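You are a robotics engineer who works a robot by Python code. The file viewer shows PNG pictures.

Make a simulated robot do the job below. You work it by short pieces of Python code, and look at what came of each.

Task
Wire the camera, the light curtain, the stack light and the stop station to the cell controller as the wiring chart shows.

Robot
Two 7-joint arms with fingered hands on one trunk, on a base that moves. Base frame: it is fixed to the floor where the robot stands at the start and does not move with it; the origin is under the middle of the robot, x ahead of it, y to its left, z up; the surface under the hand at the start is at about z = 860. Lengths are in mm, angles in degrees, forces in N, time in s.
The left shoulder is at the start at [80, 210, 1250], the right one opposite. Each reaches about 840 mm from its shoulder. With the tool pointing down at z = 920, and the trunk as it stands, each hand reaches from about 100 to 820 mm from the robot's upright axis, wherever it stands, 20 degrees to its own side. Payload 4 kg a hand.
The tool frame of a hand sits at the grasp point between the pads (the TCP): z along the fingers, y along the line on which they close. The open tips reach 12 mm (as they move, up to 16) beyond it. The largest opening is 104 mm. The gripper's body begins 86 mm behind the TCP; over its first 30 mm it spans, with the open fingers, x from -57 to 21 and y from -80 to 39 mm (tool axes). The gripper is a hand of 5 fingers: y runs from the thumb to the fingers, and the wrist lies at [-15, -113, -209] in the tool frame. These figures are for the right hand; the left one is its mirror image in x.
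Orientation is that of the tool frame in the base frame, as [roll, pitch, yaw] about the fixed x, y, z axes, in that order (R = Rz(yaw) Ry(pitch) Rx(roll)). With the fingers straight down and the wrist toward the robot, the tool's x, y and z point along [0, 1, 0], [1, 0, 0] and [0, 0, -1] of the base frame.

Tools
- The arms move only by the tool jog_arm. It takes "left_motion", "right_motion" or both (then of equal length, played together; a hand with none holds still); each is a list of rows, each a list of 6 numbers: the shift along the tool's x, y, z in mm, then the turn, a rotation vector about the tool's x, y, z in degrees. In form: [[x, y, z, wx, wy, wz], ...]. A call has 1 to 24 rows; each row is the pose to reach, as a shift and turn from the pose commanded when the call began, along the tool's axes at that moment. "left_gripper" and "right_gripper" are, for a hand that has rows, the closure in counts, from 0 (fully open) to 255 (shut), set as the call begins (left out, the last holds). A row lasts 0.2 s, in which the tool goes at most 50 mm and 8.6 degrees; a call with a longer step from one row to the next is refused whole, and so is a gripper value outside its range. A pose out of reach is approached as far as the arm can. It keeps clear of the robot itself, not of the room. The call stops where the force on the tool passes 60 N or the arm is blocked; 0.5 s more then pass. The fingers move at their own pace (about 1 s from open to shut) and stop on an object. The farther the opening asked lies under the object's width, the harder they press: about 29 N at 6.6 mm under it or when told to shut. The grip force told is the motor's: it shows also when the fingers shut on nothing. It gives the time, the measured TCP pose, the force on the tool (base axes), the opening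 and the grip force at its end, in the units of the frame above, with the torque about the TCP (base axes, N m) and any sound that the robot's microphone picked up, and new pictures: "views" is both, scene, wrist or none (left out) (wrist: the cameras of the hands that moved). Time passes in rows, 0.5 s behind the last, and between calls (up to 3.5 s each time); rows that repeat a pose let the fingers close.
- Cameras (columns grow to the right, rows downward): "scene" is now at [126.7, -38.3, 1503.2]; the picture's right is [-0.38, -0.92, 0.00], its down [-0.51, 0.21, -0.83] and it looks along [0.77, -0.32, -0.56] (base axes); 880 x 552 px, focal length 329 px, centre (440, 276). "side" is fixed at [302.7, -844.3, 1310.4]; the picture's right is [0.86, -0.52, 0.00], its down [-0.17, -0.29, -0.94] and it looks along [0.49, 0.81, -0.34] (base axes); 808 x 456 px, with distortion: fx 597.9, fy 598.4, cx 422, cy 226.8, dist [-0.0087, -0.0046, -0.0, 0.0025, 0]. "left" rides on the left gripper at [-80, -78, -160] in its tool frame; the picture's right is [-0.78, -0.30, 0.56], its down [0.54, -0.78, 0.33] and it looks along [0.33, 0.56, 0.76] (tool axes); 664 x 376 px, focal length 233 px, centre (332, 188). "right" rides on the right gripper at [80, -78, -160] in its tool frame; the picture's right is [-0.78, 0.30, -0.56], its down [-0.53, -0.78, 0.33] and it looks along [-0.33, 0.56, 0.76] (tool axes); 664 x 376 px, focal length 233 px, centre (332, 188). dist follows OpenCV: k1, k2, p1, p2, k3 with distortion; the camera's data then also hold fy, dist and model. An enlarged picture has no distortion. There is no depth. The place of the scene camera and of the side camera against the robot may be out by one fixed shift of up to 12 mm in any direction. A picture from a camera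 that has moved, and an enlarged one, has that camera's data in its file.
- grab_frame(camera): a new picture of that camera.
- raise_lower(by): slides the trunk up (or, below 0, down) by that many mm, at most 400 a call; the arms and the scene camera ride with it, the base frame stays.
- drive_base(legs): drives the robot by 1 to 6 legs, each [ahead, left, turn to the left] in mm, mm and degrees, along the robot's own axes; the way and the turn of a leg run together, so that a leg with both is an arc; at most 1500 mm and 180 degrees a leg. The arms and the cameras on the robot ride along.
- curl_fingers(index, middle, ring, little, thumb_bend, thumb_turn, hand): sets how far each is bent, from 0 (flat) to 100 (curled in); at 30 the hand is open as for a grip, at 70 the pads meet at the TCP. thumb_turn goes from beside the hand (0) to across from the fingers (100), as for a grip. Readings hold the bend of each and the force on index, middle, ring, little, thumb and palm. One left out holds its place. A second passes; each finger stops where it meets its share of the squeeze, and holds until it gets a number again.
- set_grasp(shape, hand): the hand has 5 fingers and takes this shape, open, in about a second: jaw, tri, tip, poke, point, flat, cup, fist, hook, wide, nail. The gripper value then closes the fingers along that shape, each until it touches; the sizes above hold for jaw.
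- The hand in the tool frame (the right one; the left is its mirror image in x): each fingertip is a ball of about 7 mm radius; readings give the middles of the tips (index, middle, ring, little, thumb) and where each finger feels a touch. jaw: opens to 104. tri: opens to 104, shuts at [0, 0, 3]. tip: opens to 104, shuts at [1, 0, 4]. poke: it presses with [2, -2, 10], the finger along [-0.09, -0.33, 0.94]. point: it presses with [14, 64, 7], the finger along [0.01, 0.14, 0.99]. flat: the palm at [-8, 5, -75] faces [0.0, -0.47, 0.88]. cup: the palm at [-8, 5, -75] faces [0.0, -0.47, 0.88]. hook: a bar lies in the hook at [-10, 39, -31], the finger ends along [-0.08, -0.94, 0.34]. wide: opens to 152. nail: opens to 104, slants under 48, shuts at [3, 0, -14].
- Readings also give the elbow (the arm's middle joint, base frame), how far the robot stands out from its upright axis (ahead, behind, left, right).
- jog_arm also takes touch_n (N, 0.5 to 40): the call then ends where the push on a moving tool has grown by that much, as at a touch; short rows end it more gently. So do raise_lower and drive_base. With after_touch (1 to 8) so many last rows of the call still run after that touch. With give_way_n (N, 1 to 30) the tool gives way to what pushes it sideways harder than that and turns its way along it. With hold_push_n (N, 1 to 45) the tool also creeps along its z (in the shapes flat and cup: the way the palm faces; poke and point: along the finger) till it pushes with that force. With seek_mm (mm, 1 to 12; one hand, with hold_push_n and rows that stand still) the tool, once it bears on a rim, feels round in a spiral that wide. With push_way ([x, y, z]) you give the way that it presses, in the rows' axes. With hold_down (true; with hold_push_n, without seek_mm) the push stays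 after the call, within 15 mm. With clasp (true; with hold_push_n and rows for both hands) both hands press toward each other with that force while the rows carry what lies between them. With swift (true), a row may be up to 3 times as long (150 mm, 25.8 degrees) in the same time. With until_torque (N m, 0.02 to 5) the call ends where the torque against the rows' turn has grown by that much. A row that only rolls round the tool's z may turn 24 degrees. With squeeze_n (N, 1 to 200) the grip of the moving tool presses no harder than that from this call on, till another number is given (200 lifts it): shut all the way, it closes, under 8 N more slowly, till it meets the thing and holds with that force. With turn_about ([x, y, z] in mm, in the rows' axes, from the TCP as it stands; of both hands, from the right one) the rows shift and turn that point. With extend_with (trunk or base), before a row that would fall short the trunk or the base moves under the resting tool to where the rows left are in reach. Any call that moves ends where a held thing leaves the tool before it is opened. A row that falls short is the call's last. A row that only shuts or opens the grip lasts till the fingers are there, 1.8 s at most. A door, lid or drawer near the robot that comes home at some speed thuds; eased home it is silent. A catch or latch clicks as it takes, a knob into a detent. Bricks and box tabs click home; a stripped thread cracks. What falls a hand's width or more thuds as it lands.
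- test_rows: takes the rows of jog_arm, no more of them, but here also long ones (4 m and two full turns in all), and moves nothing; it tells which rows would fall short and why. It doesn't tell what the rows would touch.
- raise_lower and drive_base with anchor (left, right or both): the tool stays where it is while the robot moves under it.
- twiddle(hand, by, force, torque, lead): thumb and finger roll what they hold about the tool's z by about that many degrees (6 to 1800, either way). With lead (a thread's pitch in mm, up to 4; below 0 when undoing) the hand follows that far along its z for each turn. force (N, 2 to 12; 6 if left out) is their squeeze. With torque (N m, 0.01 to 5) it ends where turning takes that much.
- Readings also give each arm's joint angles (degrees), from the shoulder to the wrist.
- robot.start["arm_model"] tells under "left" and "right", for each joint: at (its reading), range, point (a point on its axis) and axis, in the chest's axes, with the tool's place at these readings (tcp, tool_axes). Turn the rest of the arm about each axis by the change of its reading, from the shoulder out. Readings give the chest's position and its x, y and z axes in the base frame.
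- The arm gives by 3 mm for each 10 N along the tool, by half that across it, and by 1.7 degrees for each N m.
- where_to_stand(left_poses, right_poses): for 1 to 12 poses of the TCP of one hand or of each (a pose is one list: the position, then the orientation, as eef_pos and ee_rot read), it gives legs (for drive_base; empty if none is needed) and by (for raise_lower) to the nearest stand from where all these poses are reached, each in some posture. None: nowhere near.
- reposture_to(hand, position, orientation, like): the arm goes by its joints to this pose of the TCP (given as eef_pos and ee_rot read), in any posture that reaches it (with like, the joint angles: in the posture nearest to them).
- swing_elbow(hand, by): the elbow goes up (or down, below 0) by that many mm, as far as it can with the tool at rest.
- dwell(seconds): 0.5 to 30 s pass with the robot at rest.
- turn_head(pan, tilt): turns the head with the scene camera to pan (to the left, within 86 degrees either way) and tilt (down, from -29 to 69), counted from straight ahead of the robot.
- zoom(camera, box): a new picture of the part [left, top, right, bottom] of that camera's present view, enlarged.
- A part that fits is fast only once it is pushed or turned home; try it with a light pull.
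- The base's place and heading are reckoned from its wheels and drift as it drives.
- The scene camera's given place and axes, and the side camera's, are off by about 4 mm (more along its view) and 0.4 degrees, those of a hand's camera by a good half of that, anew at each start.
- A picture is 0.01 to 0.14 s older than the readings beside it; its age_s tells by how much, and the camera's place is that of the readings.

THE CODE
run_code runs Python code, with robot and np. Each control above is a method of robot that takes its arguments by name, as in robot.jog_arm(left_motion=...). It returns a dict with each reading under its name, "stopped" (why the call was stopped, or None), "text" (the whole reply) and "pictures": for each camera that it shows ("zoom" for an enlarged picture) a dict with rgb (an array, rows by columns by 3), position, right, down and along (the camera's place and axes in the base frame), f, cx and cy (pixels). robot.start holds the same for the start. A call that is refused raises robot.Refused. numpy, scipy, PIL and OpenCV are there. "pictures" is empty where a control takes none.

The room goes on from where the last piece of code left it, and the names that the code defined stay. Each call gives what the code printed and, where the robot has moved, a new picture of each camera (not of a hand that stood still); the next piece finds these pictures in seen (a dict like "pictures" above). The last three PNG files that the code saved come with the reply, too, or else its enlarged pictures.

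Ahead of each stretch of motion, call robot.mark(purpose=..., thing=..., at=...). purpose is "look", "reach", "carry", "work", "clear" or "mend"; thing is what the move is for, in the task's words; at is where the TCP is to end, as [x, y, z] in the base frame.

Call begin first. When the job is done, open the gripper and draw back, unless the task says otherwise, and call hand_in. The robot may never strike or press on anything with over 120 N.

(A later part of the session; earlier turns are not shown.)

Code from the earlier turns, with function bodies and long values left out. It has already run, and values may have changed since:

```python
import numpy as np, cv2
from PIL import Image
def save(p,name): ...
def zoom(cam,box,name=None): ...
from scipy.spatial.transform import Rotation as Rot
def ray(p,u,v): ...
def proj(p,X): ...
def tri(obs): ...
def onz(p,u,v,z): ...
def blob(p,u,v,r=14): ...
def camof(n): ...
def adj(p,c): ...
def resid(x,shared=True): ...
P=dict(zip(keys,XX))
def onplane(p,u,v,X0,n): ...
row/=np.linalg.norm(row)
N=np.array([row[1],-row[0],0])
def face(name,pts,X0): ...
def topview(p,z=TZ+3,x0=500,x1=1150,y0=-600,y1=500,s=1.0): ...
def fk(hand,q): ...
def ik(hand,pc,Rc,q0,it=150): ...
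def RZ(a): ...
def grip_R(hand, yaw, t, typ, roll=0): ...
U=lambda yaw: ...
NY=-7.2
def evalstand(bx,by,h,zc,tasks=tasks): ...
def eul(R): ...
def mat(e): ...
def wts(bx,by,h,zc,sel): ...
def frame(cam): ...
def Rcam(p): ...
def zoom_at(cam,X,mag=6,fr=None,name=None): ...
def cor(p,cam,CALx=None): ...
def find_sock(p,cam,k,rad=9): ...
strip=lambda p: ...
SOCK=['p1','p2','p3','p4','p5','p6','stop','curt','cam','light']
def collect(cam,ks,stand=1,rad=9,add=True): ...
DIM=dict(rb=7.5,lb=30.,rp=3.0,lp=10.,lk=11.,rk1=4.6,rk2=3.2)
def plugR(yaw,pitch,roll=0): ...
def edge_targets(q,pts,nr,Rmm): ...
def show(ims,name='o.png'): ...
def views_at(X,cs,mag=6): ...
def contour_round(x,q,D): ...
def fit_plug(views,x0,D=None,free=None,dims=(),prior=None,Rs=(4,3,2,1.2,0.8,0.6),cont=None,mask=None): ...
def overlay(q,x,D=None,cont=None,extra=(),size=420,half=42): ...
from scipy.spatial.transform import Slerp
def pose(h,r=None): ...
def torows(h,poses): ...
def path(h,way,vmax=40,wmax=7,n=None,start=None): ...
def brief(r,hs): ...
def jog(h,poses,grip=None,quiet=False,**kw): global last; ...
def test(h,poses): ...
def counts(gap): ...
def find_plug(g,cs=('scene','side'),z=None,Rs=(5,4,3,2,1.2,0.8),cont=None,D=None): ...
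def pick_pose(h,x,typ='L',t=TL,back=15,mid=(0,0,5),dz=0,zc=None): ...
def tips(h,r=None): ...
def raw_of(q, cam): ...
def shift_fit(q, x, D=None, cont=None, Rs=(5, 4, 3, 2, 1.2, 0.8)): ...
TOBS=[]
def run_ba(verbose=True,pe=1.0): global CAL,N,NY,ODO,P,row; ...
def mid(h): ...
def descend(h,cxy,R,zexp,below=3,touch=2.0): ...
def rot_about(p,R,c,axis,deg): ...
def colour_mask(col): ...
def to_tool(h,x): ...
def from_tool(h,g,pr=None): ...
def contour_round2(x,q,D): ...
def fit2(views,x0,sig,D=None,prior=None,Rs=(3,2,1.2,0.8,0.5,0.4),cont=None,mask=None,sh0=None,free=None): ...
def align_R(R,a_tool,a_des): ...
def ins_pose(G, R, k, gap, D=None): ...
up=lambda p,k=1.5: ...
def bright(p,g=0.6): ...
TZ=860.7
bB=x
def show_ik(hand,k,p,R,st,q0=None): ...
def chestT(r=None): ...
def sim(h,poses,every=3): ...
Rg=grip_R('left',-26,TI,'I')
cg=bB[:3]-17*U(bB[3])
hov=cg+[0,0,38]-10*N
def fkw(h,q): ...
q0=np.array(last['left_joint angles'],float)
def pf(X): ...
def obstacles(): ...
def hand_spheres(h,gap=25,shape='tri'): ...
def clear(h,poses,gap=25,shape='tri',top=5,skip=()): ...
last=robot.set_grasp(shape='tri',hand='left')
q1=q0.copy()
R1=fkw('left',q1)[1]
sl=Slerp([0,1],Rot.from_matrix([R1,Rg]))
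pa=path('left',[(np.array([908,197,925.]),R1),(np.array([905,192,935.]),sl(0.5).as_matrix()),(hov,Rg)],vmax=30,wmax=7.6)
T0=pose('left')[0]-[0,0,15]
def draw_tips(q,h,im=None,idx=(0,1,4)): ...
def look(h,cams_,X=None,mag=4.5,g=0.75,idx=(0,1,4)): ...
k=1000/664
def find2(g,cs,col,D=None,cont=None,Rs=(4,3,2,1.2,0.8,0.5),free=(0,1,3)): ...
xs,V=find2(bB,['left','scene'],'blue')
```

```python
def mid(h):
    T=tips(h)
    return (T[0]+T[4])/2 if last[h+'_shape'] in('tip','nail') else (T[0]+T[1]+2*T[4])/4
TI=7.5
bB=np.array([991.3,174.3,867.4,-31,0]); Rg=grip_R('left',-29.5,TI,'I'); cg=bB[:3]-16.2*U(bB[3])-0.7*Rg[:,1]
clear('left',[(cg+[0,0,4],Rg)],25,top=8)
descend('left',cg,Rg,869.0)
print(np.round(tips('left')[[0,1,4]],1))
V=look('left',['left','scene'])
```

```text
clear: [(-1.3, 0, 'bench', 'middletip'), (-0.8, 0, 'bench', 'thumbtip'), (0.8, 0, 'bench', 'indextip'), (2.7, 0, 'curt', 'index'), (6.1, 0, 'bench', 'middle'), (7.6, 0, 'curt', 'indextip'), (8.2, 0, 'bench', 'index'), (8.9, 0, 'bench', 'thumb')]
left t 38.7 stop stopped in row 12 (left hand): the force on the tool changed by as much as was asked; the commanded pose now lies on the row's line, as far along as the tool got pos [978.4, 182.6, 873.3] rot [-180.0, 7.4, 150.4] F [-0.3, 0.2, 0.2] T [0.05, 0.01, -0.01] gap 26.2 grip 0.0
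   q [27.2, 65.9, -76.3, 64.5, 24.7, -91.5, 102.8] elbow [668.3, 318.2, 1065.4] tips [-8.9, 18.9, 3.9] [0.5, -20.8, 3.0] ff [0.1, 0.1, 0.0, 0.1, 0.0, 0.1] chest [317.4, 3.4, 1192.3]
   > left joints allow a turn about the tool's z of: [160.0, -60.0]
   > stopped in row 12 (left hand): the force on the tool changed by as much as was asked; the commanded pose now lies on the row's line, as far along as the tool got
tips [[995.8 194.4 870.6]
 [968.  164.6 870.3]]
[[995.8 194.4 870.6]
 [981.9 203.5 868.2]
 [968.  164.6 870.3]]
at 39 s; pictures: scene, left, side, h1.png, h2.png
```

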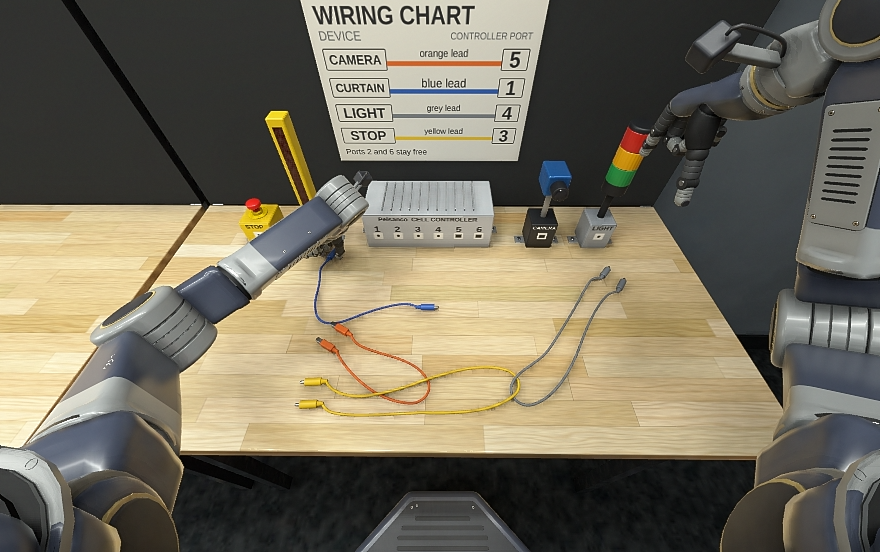

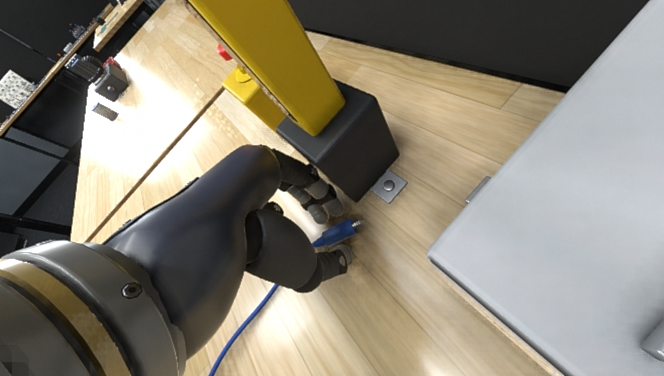

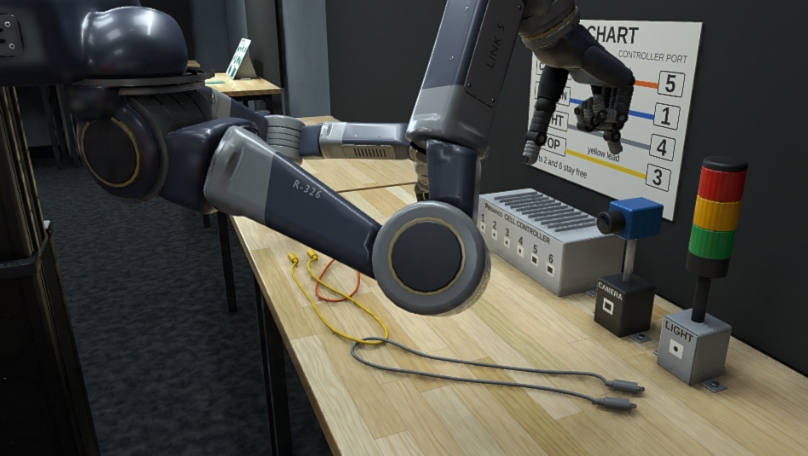

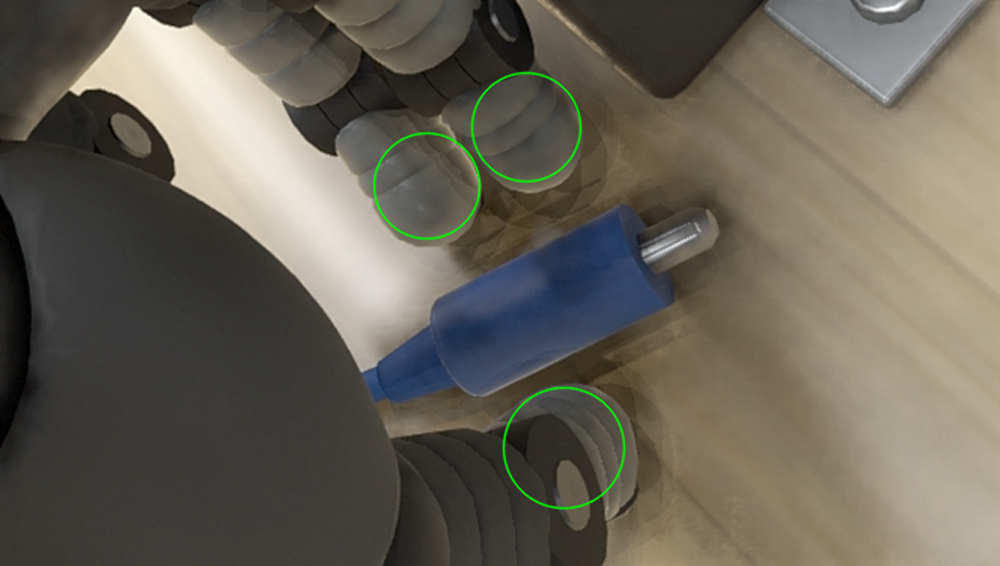

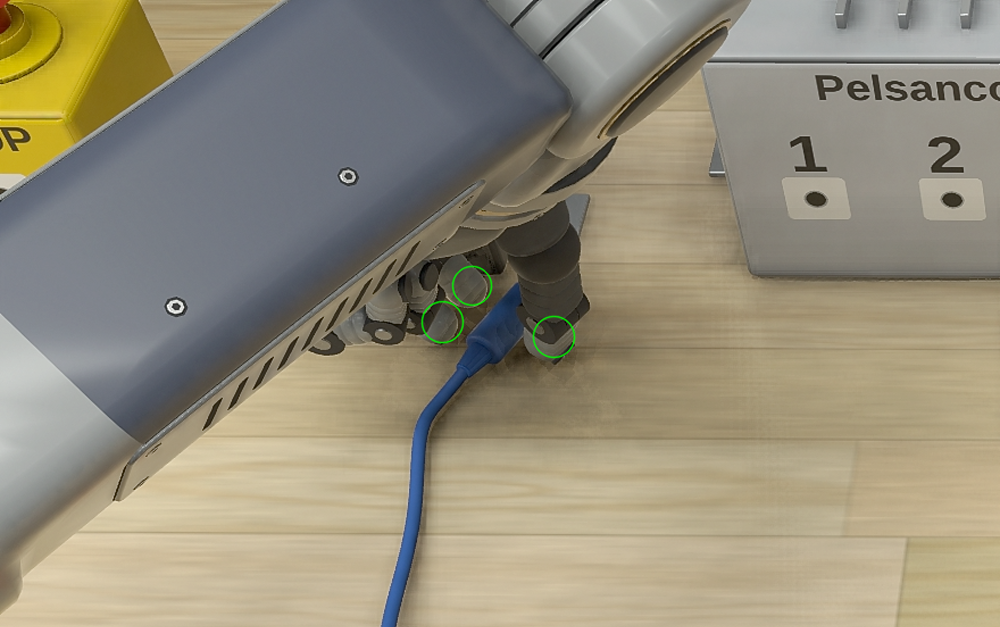

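```python
p,R=pose('left'); p1=p-1.3*U(-31)
jog('left',[(p1,R)]*4,grip=255); print(last['left_fingertips'],last['left_bend'])
V=look('left',['left'])
```

```text
left t 40.6 stop None pos [977.9, 184.6, 879.5] rot [179.6, 7.9, 150.2] F [0.1, -0.9, 10.8] T [-0.01, 0.1, -0.02] gap 7.0 grip 4.5
   q [27.6, 66.1, -76.0, 65.1, 24.6, -91.8, 102.6] elbow [666.7, 317.5, 1065.6] tips [-7.3, 2.1, 2.2] [-1.3, -5.2, 0.9] ff [0.0, 6.5, 0.1, 0.0, 11.9, 0.0] chest [316.8, 1.9, 1191.8]
   > left_mean force: [0.06, -0.01, 3.95]
   > left_touch: [-, [7.8, 4.2, 8.9], -, -, [3.1, -5.6, 6.8]]
   > right_mean force: [-0.17, -0.07, 0.03]
   > left joints allow a turn about the tool's z of: [160.0, -60.0]
[[-7.3, 2.1, 2.2], [7.7, 7.3, 1.7], [24.8, -6.6, -63.1], [35.9, -7.5, -68.3], [-1.3, -5.2, 0.9]] [72.0, 70.0, 100.0, 100.0, 67.0, 100.0]
at 41 s; pictures: scene, left, side, h1.png
```

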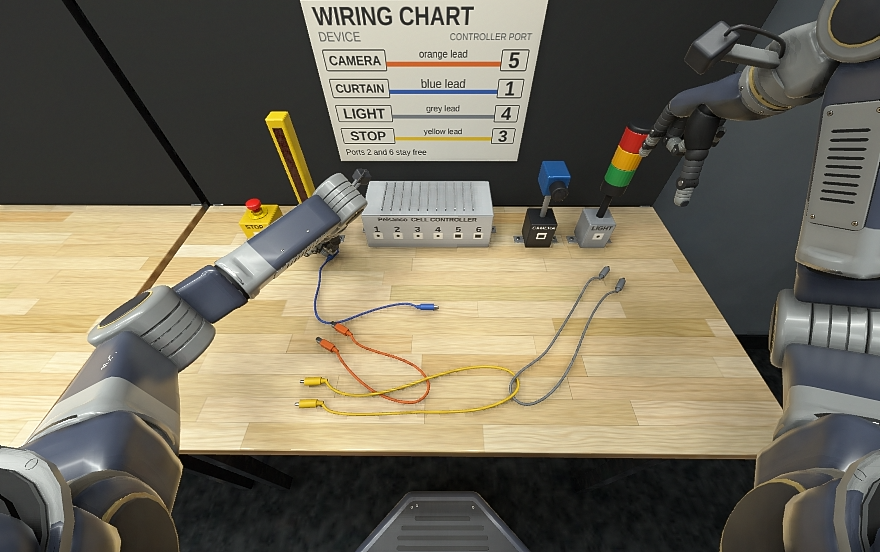

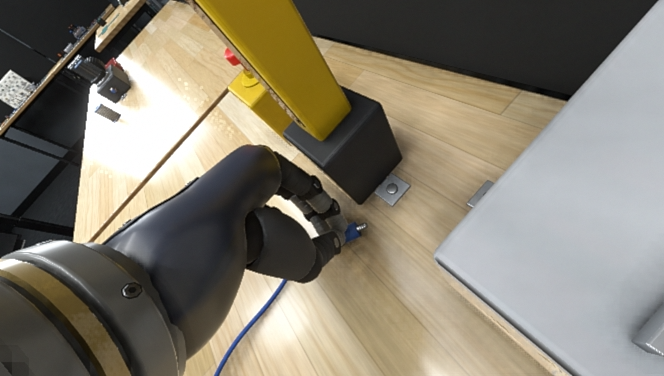

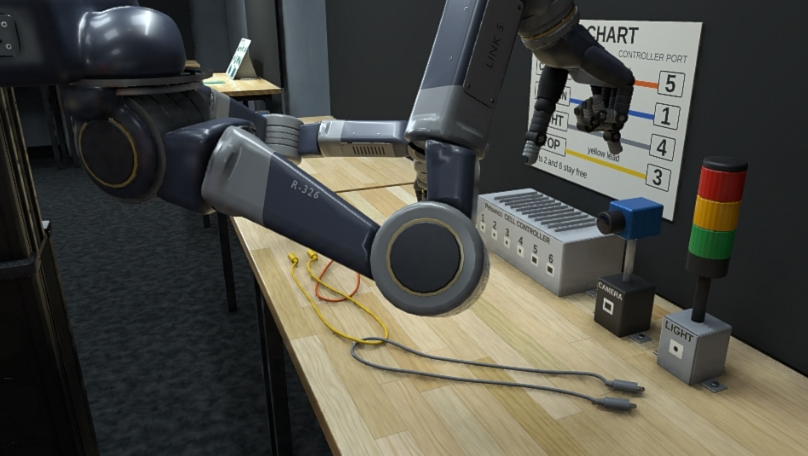

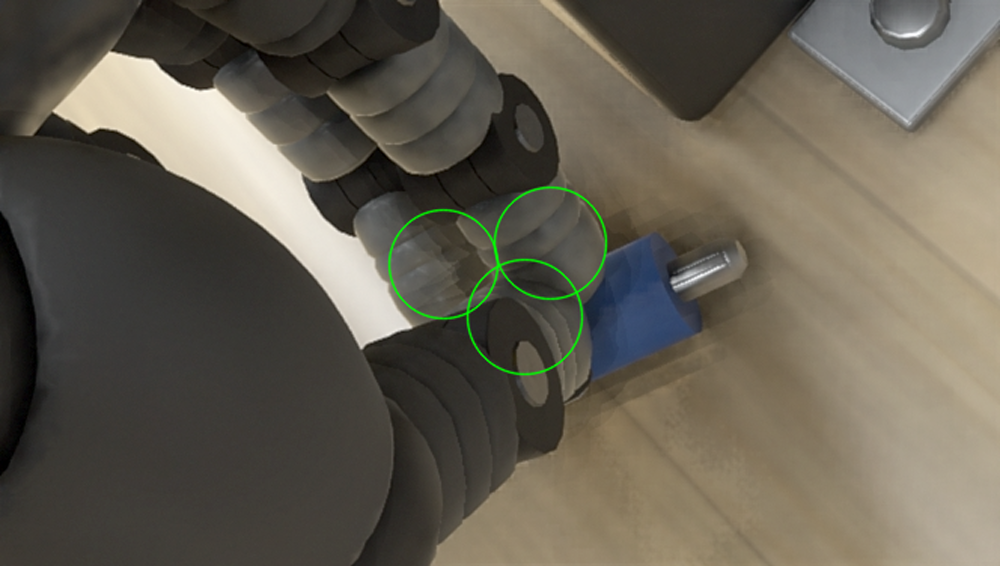

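```python
robot.mark(purpose='mend',thing='blue lead, grip the plug anew with the nails',at=[977,183,865])
p,R=pose('left'); Rn=grip_R('left',-24,8,'I')
pa=path('left',[(p+[0,0,10],R),(p+[0,0,22]-22*N,Rn)],vmax=9,n=6)
jog('left',pa,grip=counts(40))
clear('left',[pose('left')],104,'tri')
```

```text
left t 42.2 stop None pos [955.8, 189.1, 894.8] rot [-179.6, 7.8, 156.1] F [-0.6, -0.4, 0.3] T [-0.01, 0.0, 0.01] gap 39.8 grip 0.2
   q [28.5, 65.9, -74.1, 70.1, 24.5, -99.9, 107.1] elbow [665.1, 319.4, 1066.5] tips [-8.9, 27.2, 3.8] [0.5, -27.7, 3.0] ff [0.0, 0.0, 0.1, 0.1, 0.0, 0.0] chest [318.0, 3.3, 1192.2]
   > left joints allow a turn about the tool's z of: [190.0, -70.0]
clear: [(19.1, 0, 'curt', 'index'), (19.8, 0, 'curt', 'indextip'), (21.6, 0, 'bench', 'middletip'), (23.0, 0, 'bench', 'thumbtip'), (23.8, 0, 'bench', 'indextip')]
at 42 s; pictures: scene, left, side
```

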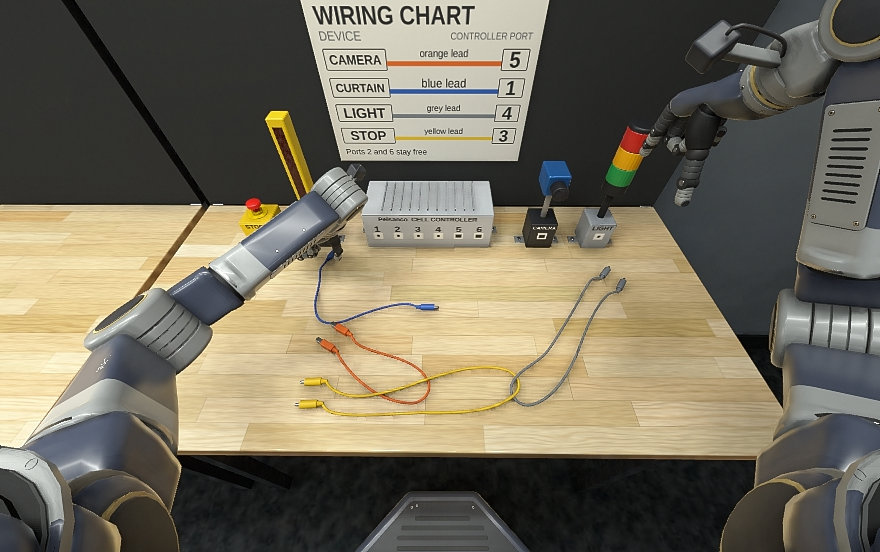

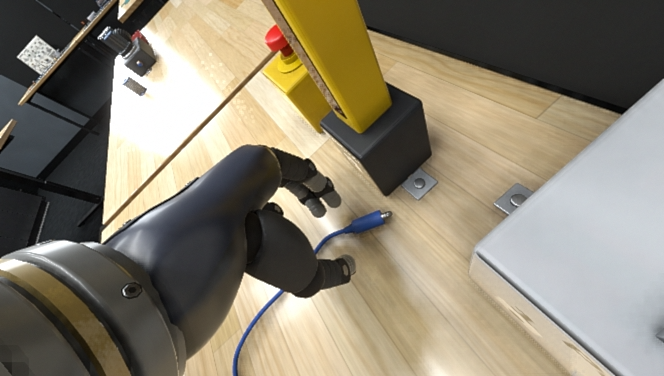

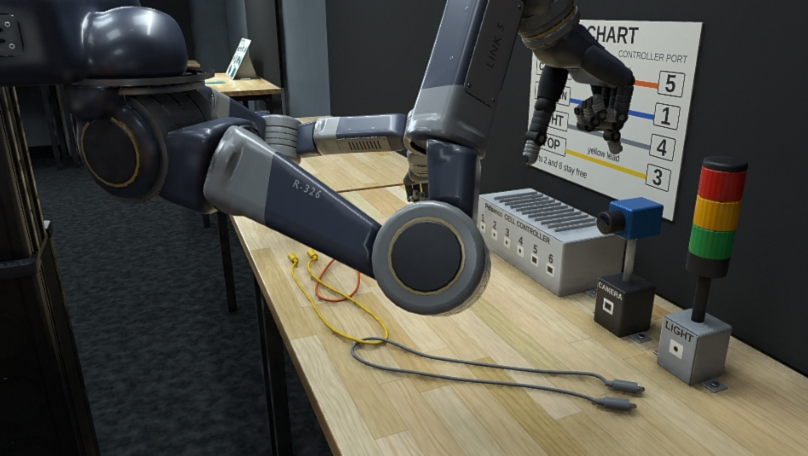

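```python
last=robot.set_grasp(shape='nail',hand='left'); print(last['left_fingertips'],last['left_bend'])
p,R=pose('left')
jog('left',[(p,R),(p,R)]+path('left',[(p+8*U(-24)-[0,0,6],R)],n=4),grip=counts(24)); print(last['left_fingertips'],last['left_bend'])
xs,V=find2(bB,['left','scene'],'blue')
V=look('left',['left','scene'],pose('left')[0]+[0,0,5],mag=3.5,idx=(0,4))
```

```text
[[-0.7, 57.5, 1.3], [8.7, -3.7, -44.5], [25.2, -7.4, -54.9], [35.4, -8.1, -62.2], [-0.6, -58.6, 1.9]] [31.0, 91.0, 95.0, 96.0, 34.0, 98.0]
left t 46.2 stop None pos [962.0, 184.1, 889.5] rot [-179.6, 7.7, 156.1] F [-0.3, -0.2, 0.0] T [0.02, 0.0, -0.03] gap 24.5 grip 0.0
   q [27.1, 65.8, -73.9, 67.4, 24.2, -98.5, 107.0] elbow [669.2, 313.2, 1064.1] tips [-3.8, 19.7, -13.8] [-3.2, -19.3, -14.9] ff [0.0, 0.1, 0.0, 0.0, 0.0, 0.0] chest [318.1, 3.2, 1192.2]
   > left joints allow a turn about the tool's z of: [180.0, -70.0]
[[-3.8, 19.7, -13.8], [8.7, -4.5, -47.3], [25.2, -7.4, -54.9], [35.0, -8.3, -60.7], [-3.2, -19.3, -14.9]] [71.0, 93.0, 95.0, 96.0, 50.0, 100.0]
left [989.6 175.7 867.4 -30.2   0. ]
scene [991.6 176.  867.4 -30.4   0. ]
at 46 s; pictures: scene, left, side, o.png, h1.png, h2.png
```

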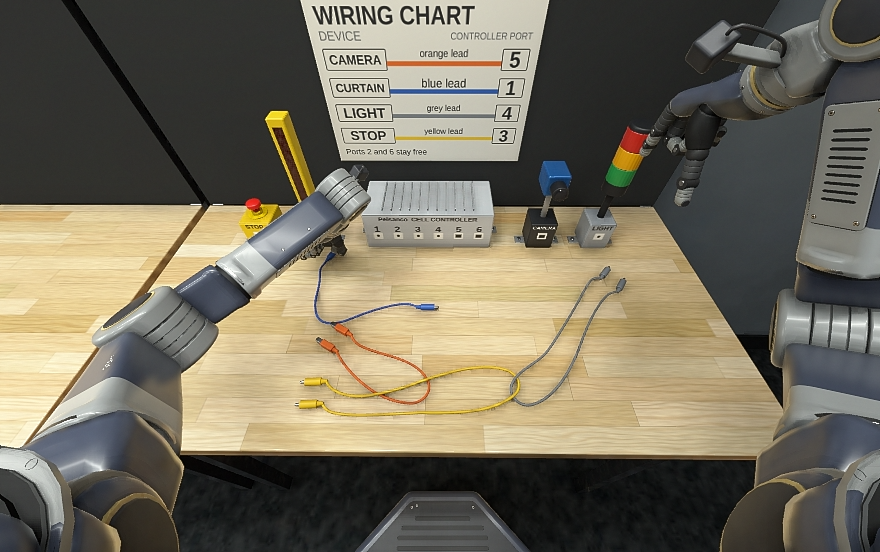

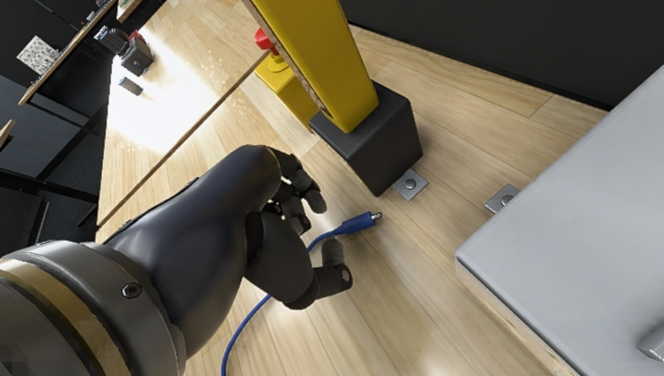

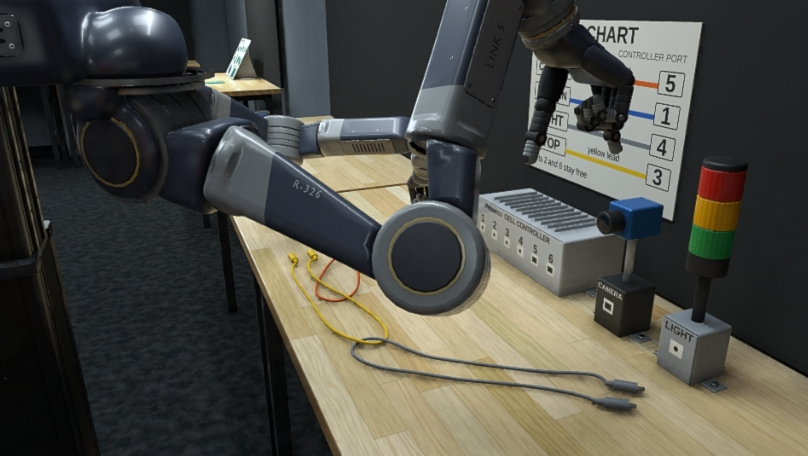

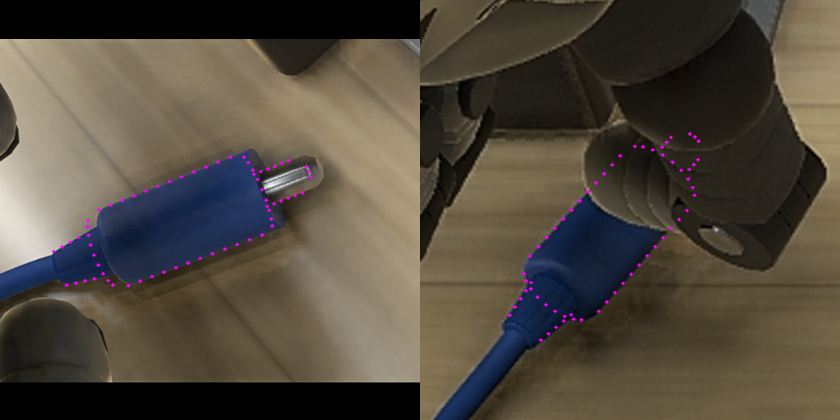

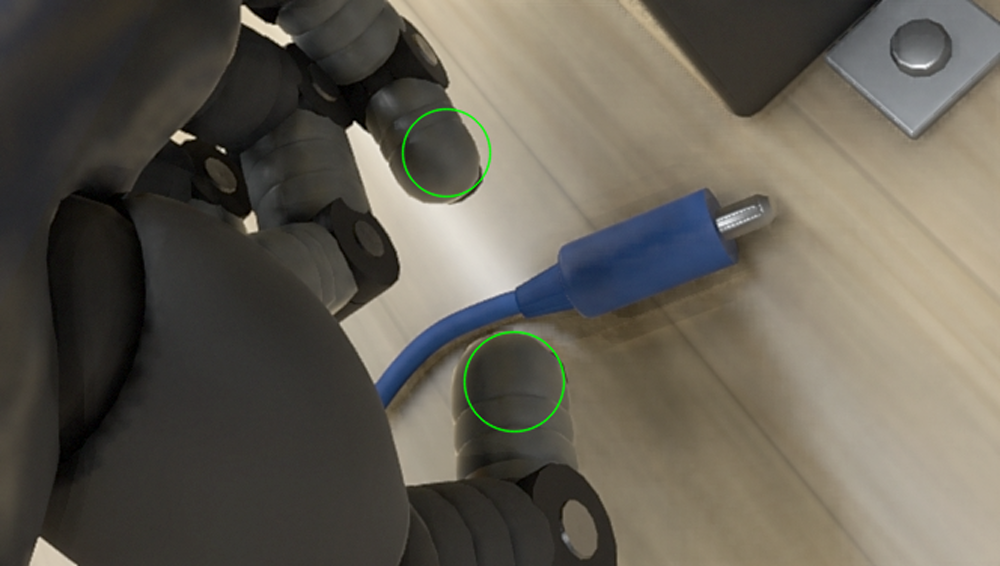

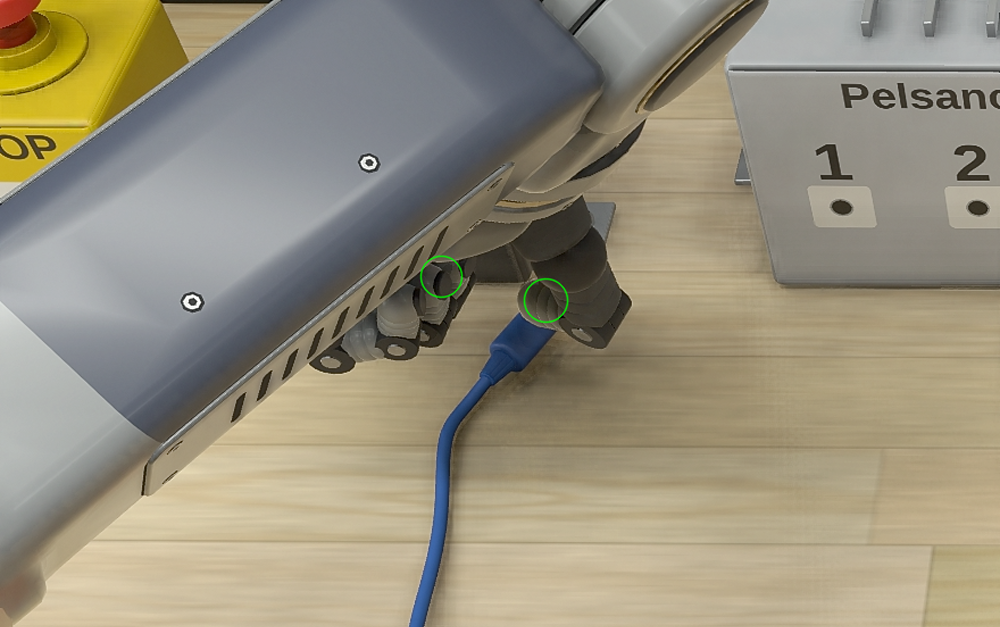

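```python
_hs=hand_spheres
def hand_spheres(h,gap=25,shape='nail'):
    if shape!='nail': return _hs(h,gap,shape)
    nm,C,r=_hs('right',gap,'tip'); keep=[i for i,n in enumerate(nm) if not n.startswith(('thumb','index'))]
    S=[(nm[i],tuple(C[i]),r[i]) for i in keep]; g=gap/2+7
    def chain(n_,pts,rs):
        for a,b,ra,rb in zip(pts,pts[1:],rs,rs[1:]):
            for f in(0,0.5): S.append((n_,tuple(np.array(a)*(1-f)+np.array(b)*f),ra*(1-f)+rb*f))
        S.append((n_+'tip',pts[-1],rs[-1]))
    chain('thumb',[(4,-36,-95),(3,-32-0.4*g,-54),(3.5,-g-22,-22),(3.5,-g,-14.5)],[19,13,12,7.5])
    chain('index',[(12,29,-72),(8,36+0.5*g,-42),(5.5,g+16,-24),(3.5,g,-14)],[12,10,9,7])
    C=np.array([s[1] for s in S],float)
    if h=='left': C[:,0]*=-1
    return [s[0] for s in S],C,np.array([s[2] for s in S],float)
TI=4.5
bB=np.array([991.2,175.3,867.4,-30.3,0]); Rg=grip_R('left',-25,TI,'I'); cg=bB[:3]-17.3*U(bB[3])
clear('left',[(cg+[0,0,0.5]-Rg@[-3.5,0,-14.3],Rg)],24,'nail',top=8)
```

```text
clear: [(-0.1, 0, 'bench', 'indextip'), (-0.1, 0, 'bench', 'thumbtip'), (1.4, 0, 'bench', 'thumb'), (4.0, 0, 'bench', 'index'), (4.8, 0, 'curt', 'index'), (9.0, 0, 'curt', 'palm'), (11.0, 0, 'bench', 'middle'), (16.6, 0, 'column', 'index')]
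at 46 s; pictures: none, as the robot has not moved
```

```python
descend('left',cg,Rg,868.3)
V=look('left',['left','scene'],mid('left'),mag=4.5,idx=(0,4))
```

```text
left t 49.7 stop None pos [975.3, 185.1, 852.2] rot [179.8, 4.4, 155.1] F [2.0, -0.2, 1.9] T [-0.04, 0.02, -0.02] gap 25.4 grip 0.1
   q [23.4, 65.3, -76.0, 58.2, 24.9, -93.3, 105.2] elbow [671.7, 299.2, 1062.2] tips [-3.8, 19.7, -13.8] [-2.2, -19.5, -14.7] ff [0.6, 0.1, 0.0, 0.0, 0.9, 0.0] chest [317.9, 1.9, 1192.3]
   > left_touch: [[-2.7, 17.9, -7.7], -, -, -, [2.5, -22.4, -7.7]]
   > left joints allow a turn about the tool's z of: [160.0, -50.0]
tips [[986.  201.8 866.3]
 [968.  166.9 867. ]]
at 50 s; pictures: scene, left, side, h1.png, h2.png
```

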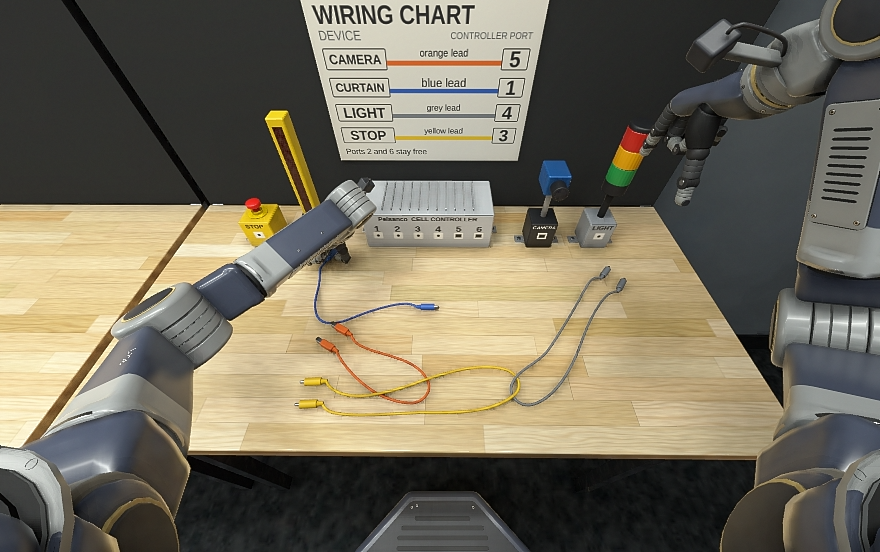

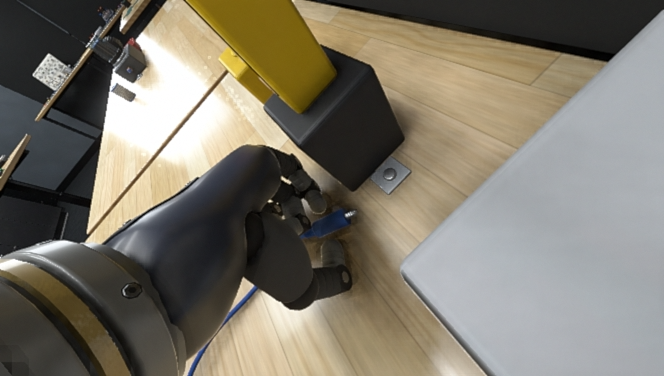

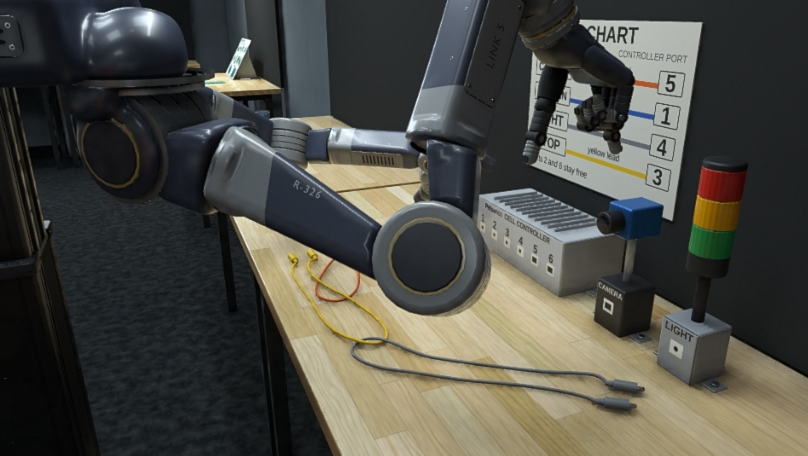

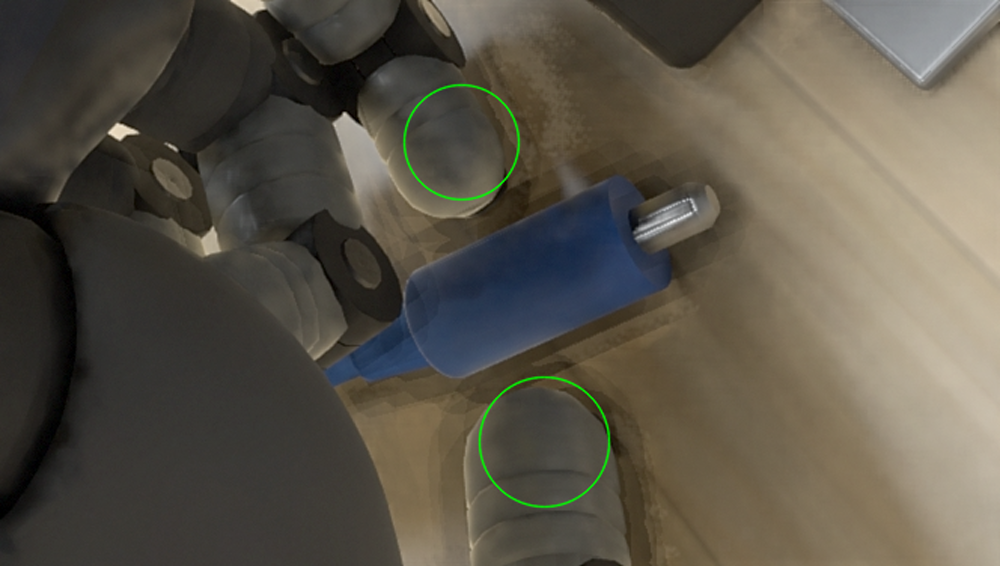

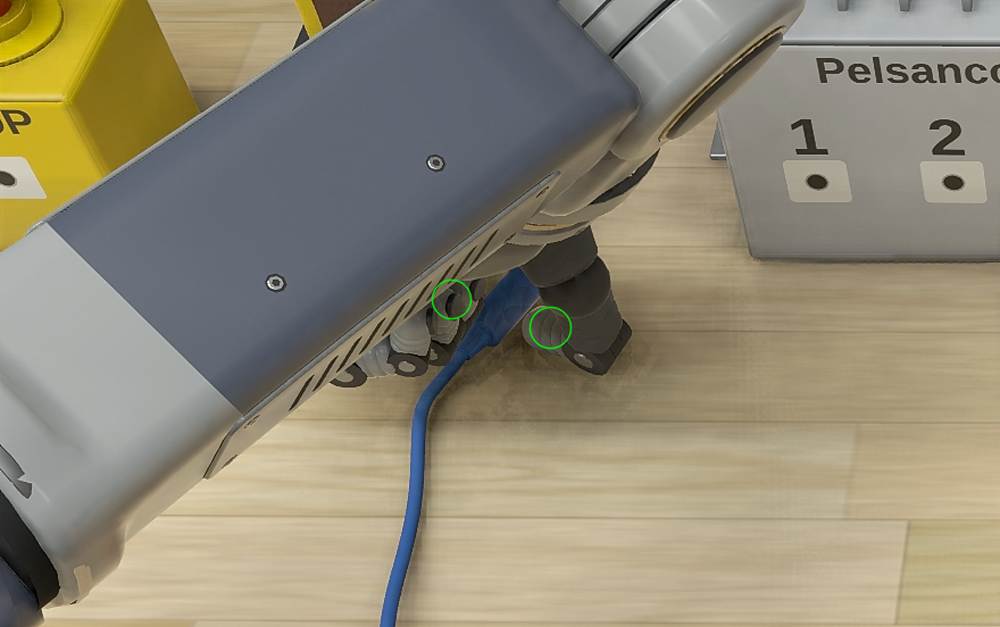

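```python
TZ=860.1; ZC=866.8
p,R=pose('left')
jog('left',[(p,R)]*5,grip=255,squeeze_n=5,hold_push_n=3); print(last['left_fingertips'],last['left_bend'])
V=look('left',['left','scene'],mid('left'),mag=4.5,idx=(0,4))
```

```text
left t 51.4 stop None pos [975.5, 185.4, 852.3] rot [179.8, 4.4, 155.1] F [-0.7, 0.9, 2.5] T [0.0, -0.03, -0.02] gap 9.6 grip 5.2
   q [23.3, 65.3, -76.0, 58.0, 24.9, -93.2, 105.2] elbow [673.2, 300.7, 1064.8] tips [-4.0, 11.0, -14.0] [-3.5, -13.1, -15.2] ff [6.1, 0.1, 0.0, 0.0, 4.1, 0.1] chest [317.5, 2.0, 1192.3]
   > left_mean force: [0.2, 0.75, 3.25]
   > left_touch: [[-4.6, 8.4, -12.5], -, -, -, [-3.3, -8.5, -14.8]]
   > right_mean force: [-0.06, -0.05, 0.13]
   > left joints allow a turn about the tool's z of: [160.0, -50.0]
[[-4.0, 11.0, -14.0], [9.3, -3.8, -53.5], [25.8, -7.7, -61.3], [35.0, -7.7, -66.7], [-3.5, -13.1, -15.2]] [74.0, 97.0, 99.0, 100.0, 50.0, 100.0]
at 51 s; pictures: scene, left, side, h1.png, h2.png
```

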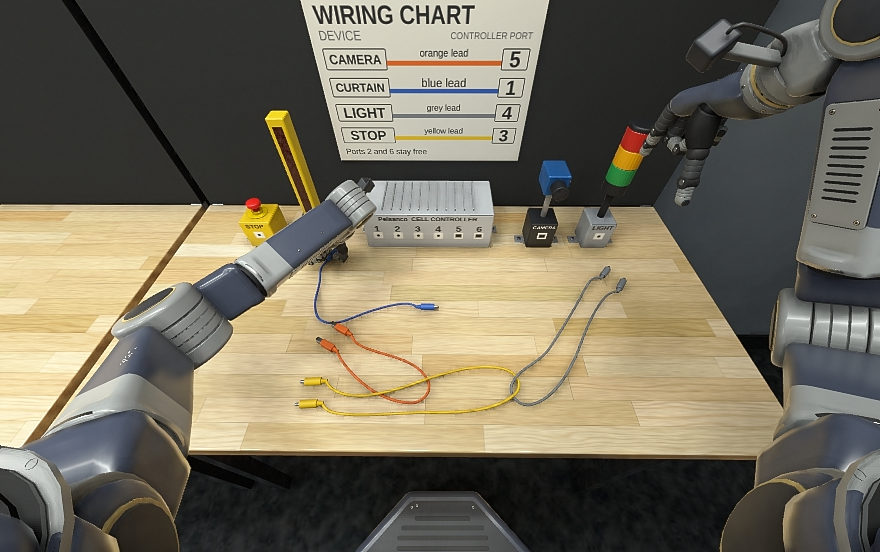

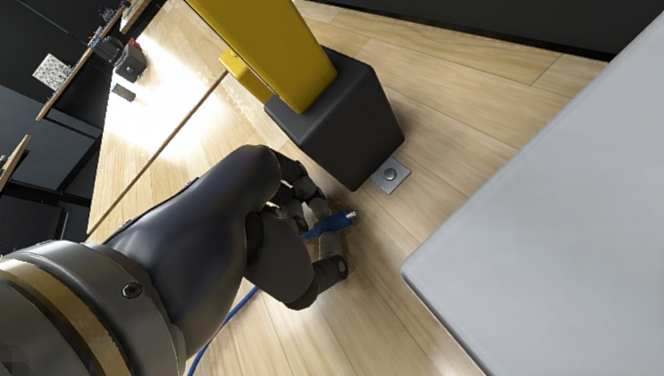

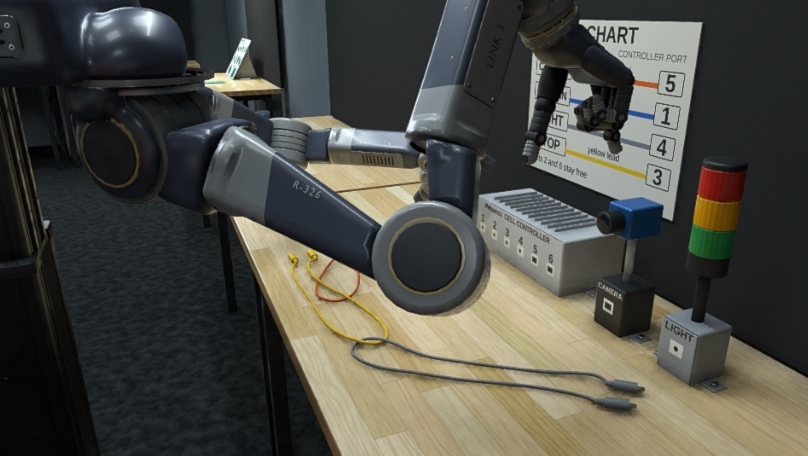

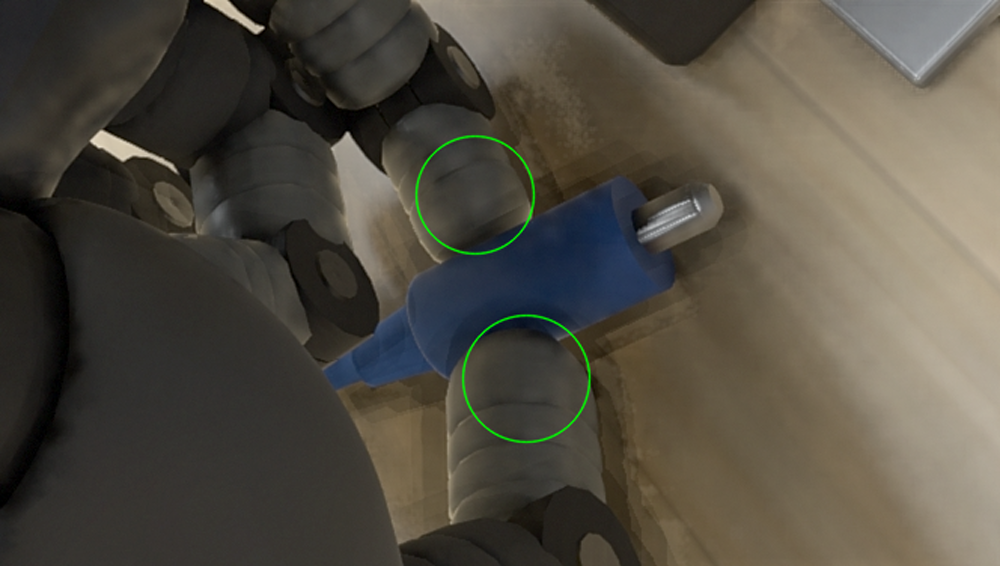

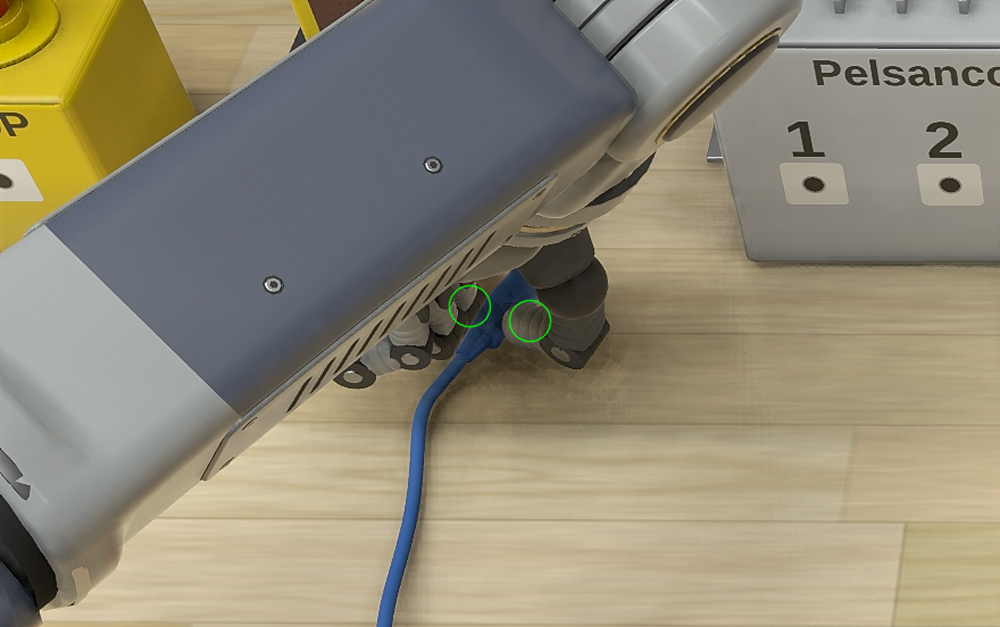

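```python
x,Vs,sh,sd=fit2([V[0]],np.r_[bB[:2],ZC,-30,0],[0.02],free=[0,1,3],mask=colour_mask('blue'),Rs=(1.2,0.8,0.5,0.4)); print(np.round(x,1)); show([overlay(V[0],x,cont=contour_round2,half=28,size=560)],'o0.png')
G=to_tool('left',x); print(np.round(G[0],1),np.round(G[1][:,0],3))
robot.mark(purpose='carry',thing='blue lead, first plug, to the light curtain',at=(P['curt']-36*N-[0,0,14]).round().tolist())
p,R=pose('left')
Ri=RZ(NY-x[3])@R; pi_=ins_pose(G,Ri,'curt',9); print(pi_,eul(Ri))
sl=Slerp([0,1],Rot.from_matrix([R,Ri]))
pa=[(p+[0,0,3],R),(p+[0,0,10],R)]+path('left',[(p*0.7+pi_*0.3-5*N+[0,0,18],sl(0.3).as_matrix()),(pi_,Ri)],vmax=10,wmax=5,start=(p+[0,0,10],R))
print(len(pa)); clear('left',pa+[(pi_+18*N,Ri)],13,'nail',top=8,skip=[('bench',n) for n in('thumb','thumbtip','index','indextip','middle')]); test('left',pa+[(pi_+20*N,Ri)])
```

```text
[990.4 175.8 866.8 -25.4   0. ]
[-18.6  -2.4 -13.1] [-0.997 -0.01   0.077]
[976.31909108 222.62817006 885.6313642 ] [179.8          4.4        173.17999763]
10
clear: [(3.7, 10, 'curt', 'thumb'), (4.4, 1, 'curt', 'index'), (8.0, 0, 'curt', 'palm'), (11.2, 10, 'column', 'palm'), (13.7, 10, 'column', 'index'), (16.1, 10, 'column', 'thumb'), (18.4, 1, 'curt', 'indextip'), (34.1, 0, 'column', 'middle')]
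every row is in reach
left fingertips at the last pose, as now bent (base frame): [[999.0, 231.0, 900.0], [982.0, 218.0, 938.0], [965.0, 216.0, 944.0], [953.0, 217.0, 949.0], [995.0, 206.0, 901.0]]
at 51 s; pictures: scene, side, o0.png
```

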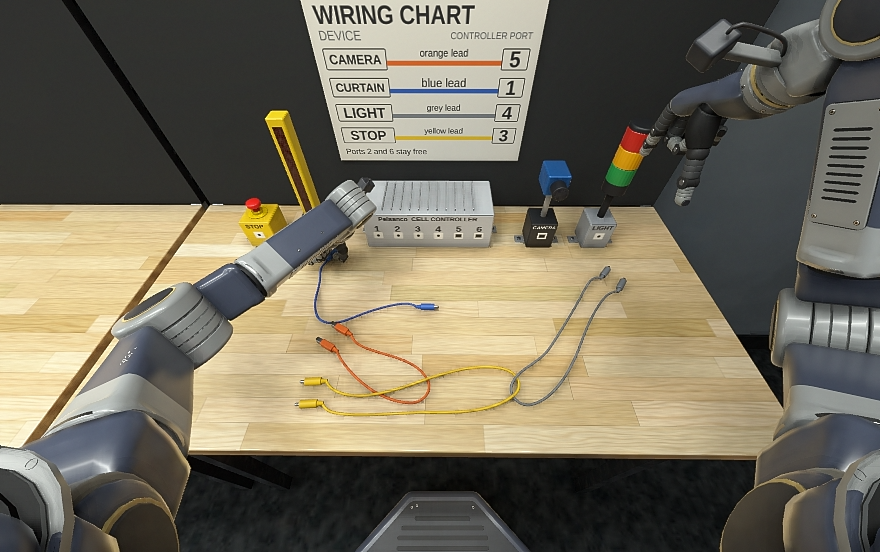

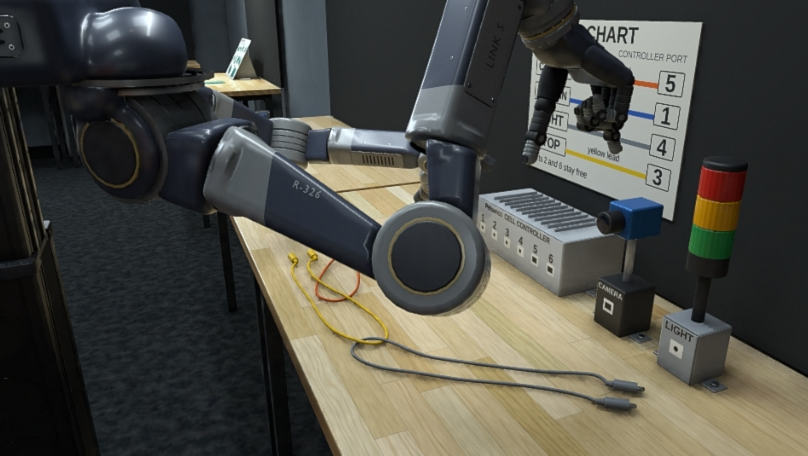

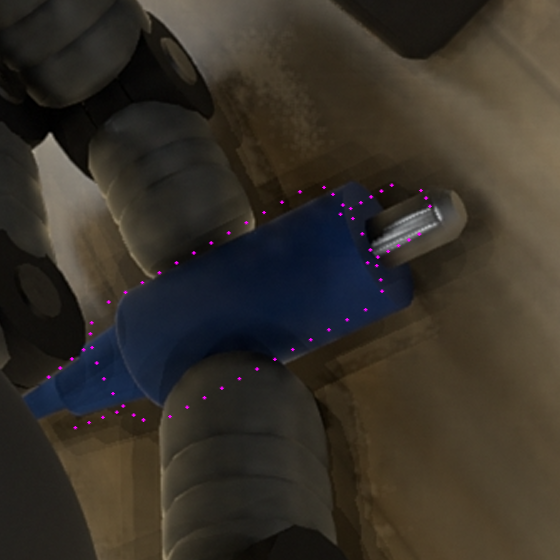

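```python
from scipy.optimize import minimize
def colmap(q,col):
    im=cv2.GaussianBlur(np.asarray(q['rgb']).astype(np.float32),(0,0),0.8)+4; r,g,b=im[...,0],im[...,1],im[...,2]; s=r+g+b
    v={'blue':((b-r)/s-0.10)/0.10,'yellow':((r+g-2*b)/s-0.48)/0.12,'orange':((r-g)/s-0.17)/0.08,'grey':((b-r)/s+0.005)/0.025}[col]
    return np.clip(v,-1,1)
def solids_round(x,D):
    c=np.array(x[:3]); Rm=plugR(x[3],x[4]); th=np.linspace(0,2*np.pi,24,endpoint=False); circ=np.c_[0*th,np.cos(th),np.sin(th)]
    ring=lambda s,r:c+(circ*r+[s,0,0])@Rm.T
    return [np.vstack([ring(0,D['rb']),ring(-D['lb']+0.8,D['rb']),ring(-D['lb'],D['rb']-0.8)]),np.vstack([ring(-D['lb'],D['rk1']),ring(-D['lb']-D['lk'],D['rk2'])])],np.vstack([ring(0,D['rp']),ring(D['lp'],D['rp'])])
def region_fit(views,x0,col,free,D=None,solids=solids_round,neg=0.5,pri=None):
    D=D or DIM; M=[colmap(q,col) for q in views]; M=[np.where(m>0,m,m*neg).astype(np.float32) for m in M]; x0=np.array(x0,float)
    scl=np.array([1,1,1,3,3,5])[:len(x0)][list(free)]
    def cost(y):
        x=x0.copy(); x[list(free)]+=y*scl; S,_=solids(x,D); t=0
        for q,m in zip(views,M):
            k=np.zeros(m.shape,np.uint8); sc=q['f']/((x[:3]-q['position'])@q['along'])
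            for s in S: cv2.fillConvexPoly(k,cv2.convexHull(np.round((proj(q,s)-0.5)*16).astype(np.int32)),255,cv2.LINE_AA,4)
            t-=(k*m).sum()/255/sc**2
        return t+0.05*(y**2).sum()+(0 if pri is None else (np.array(pri(x))**2).sum())
    best=None
    for st in(3,1):
        y0=np.zeros(len(free)) if best is None else best.x
        best=minimize(cost,y0,method='Nelder-Mead',options=dict(initial_simplex=np.vstack([y0,y0+st*np.eye(len(free))]),xatol=0.05,fatol=0.05,maxfev=500))
    x=x0.copy(); x[list(free)]+=best.x*scl; return x
x1=region_fit([V[0]],x,'blue',[0,1,3]); print(np.round(x1,1))
x,Vs,sh,sd=fit2([V[0]],x1,[0.02],free=[0,1,3],mask=colour_mask('blue'),Rs=(0.7,0.5,0.4)); print(np.round(x,1))
show([overlay(bright(V[0]),xx,cont=contour_round2,half=28,size=560) for xx in(x1,x)])
```

```text
[992.1 173.1 866.8 -29.4   0. ]
[992.5 172.8 866.8 -29.2   0. ]
at 51 s; pictures: o.png
```

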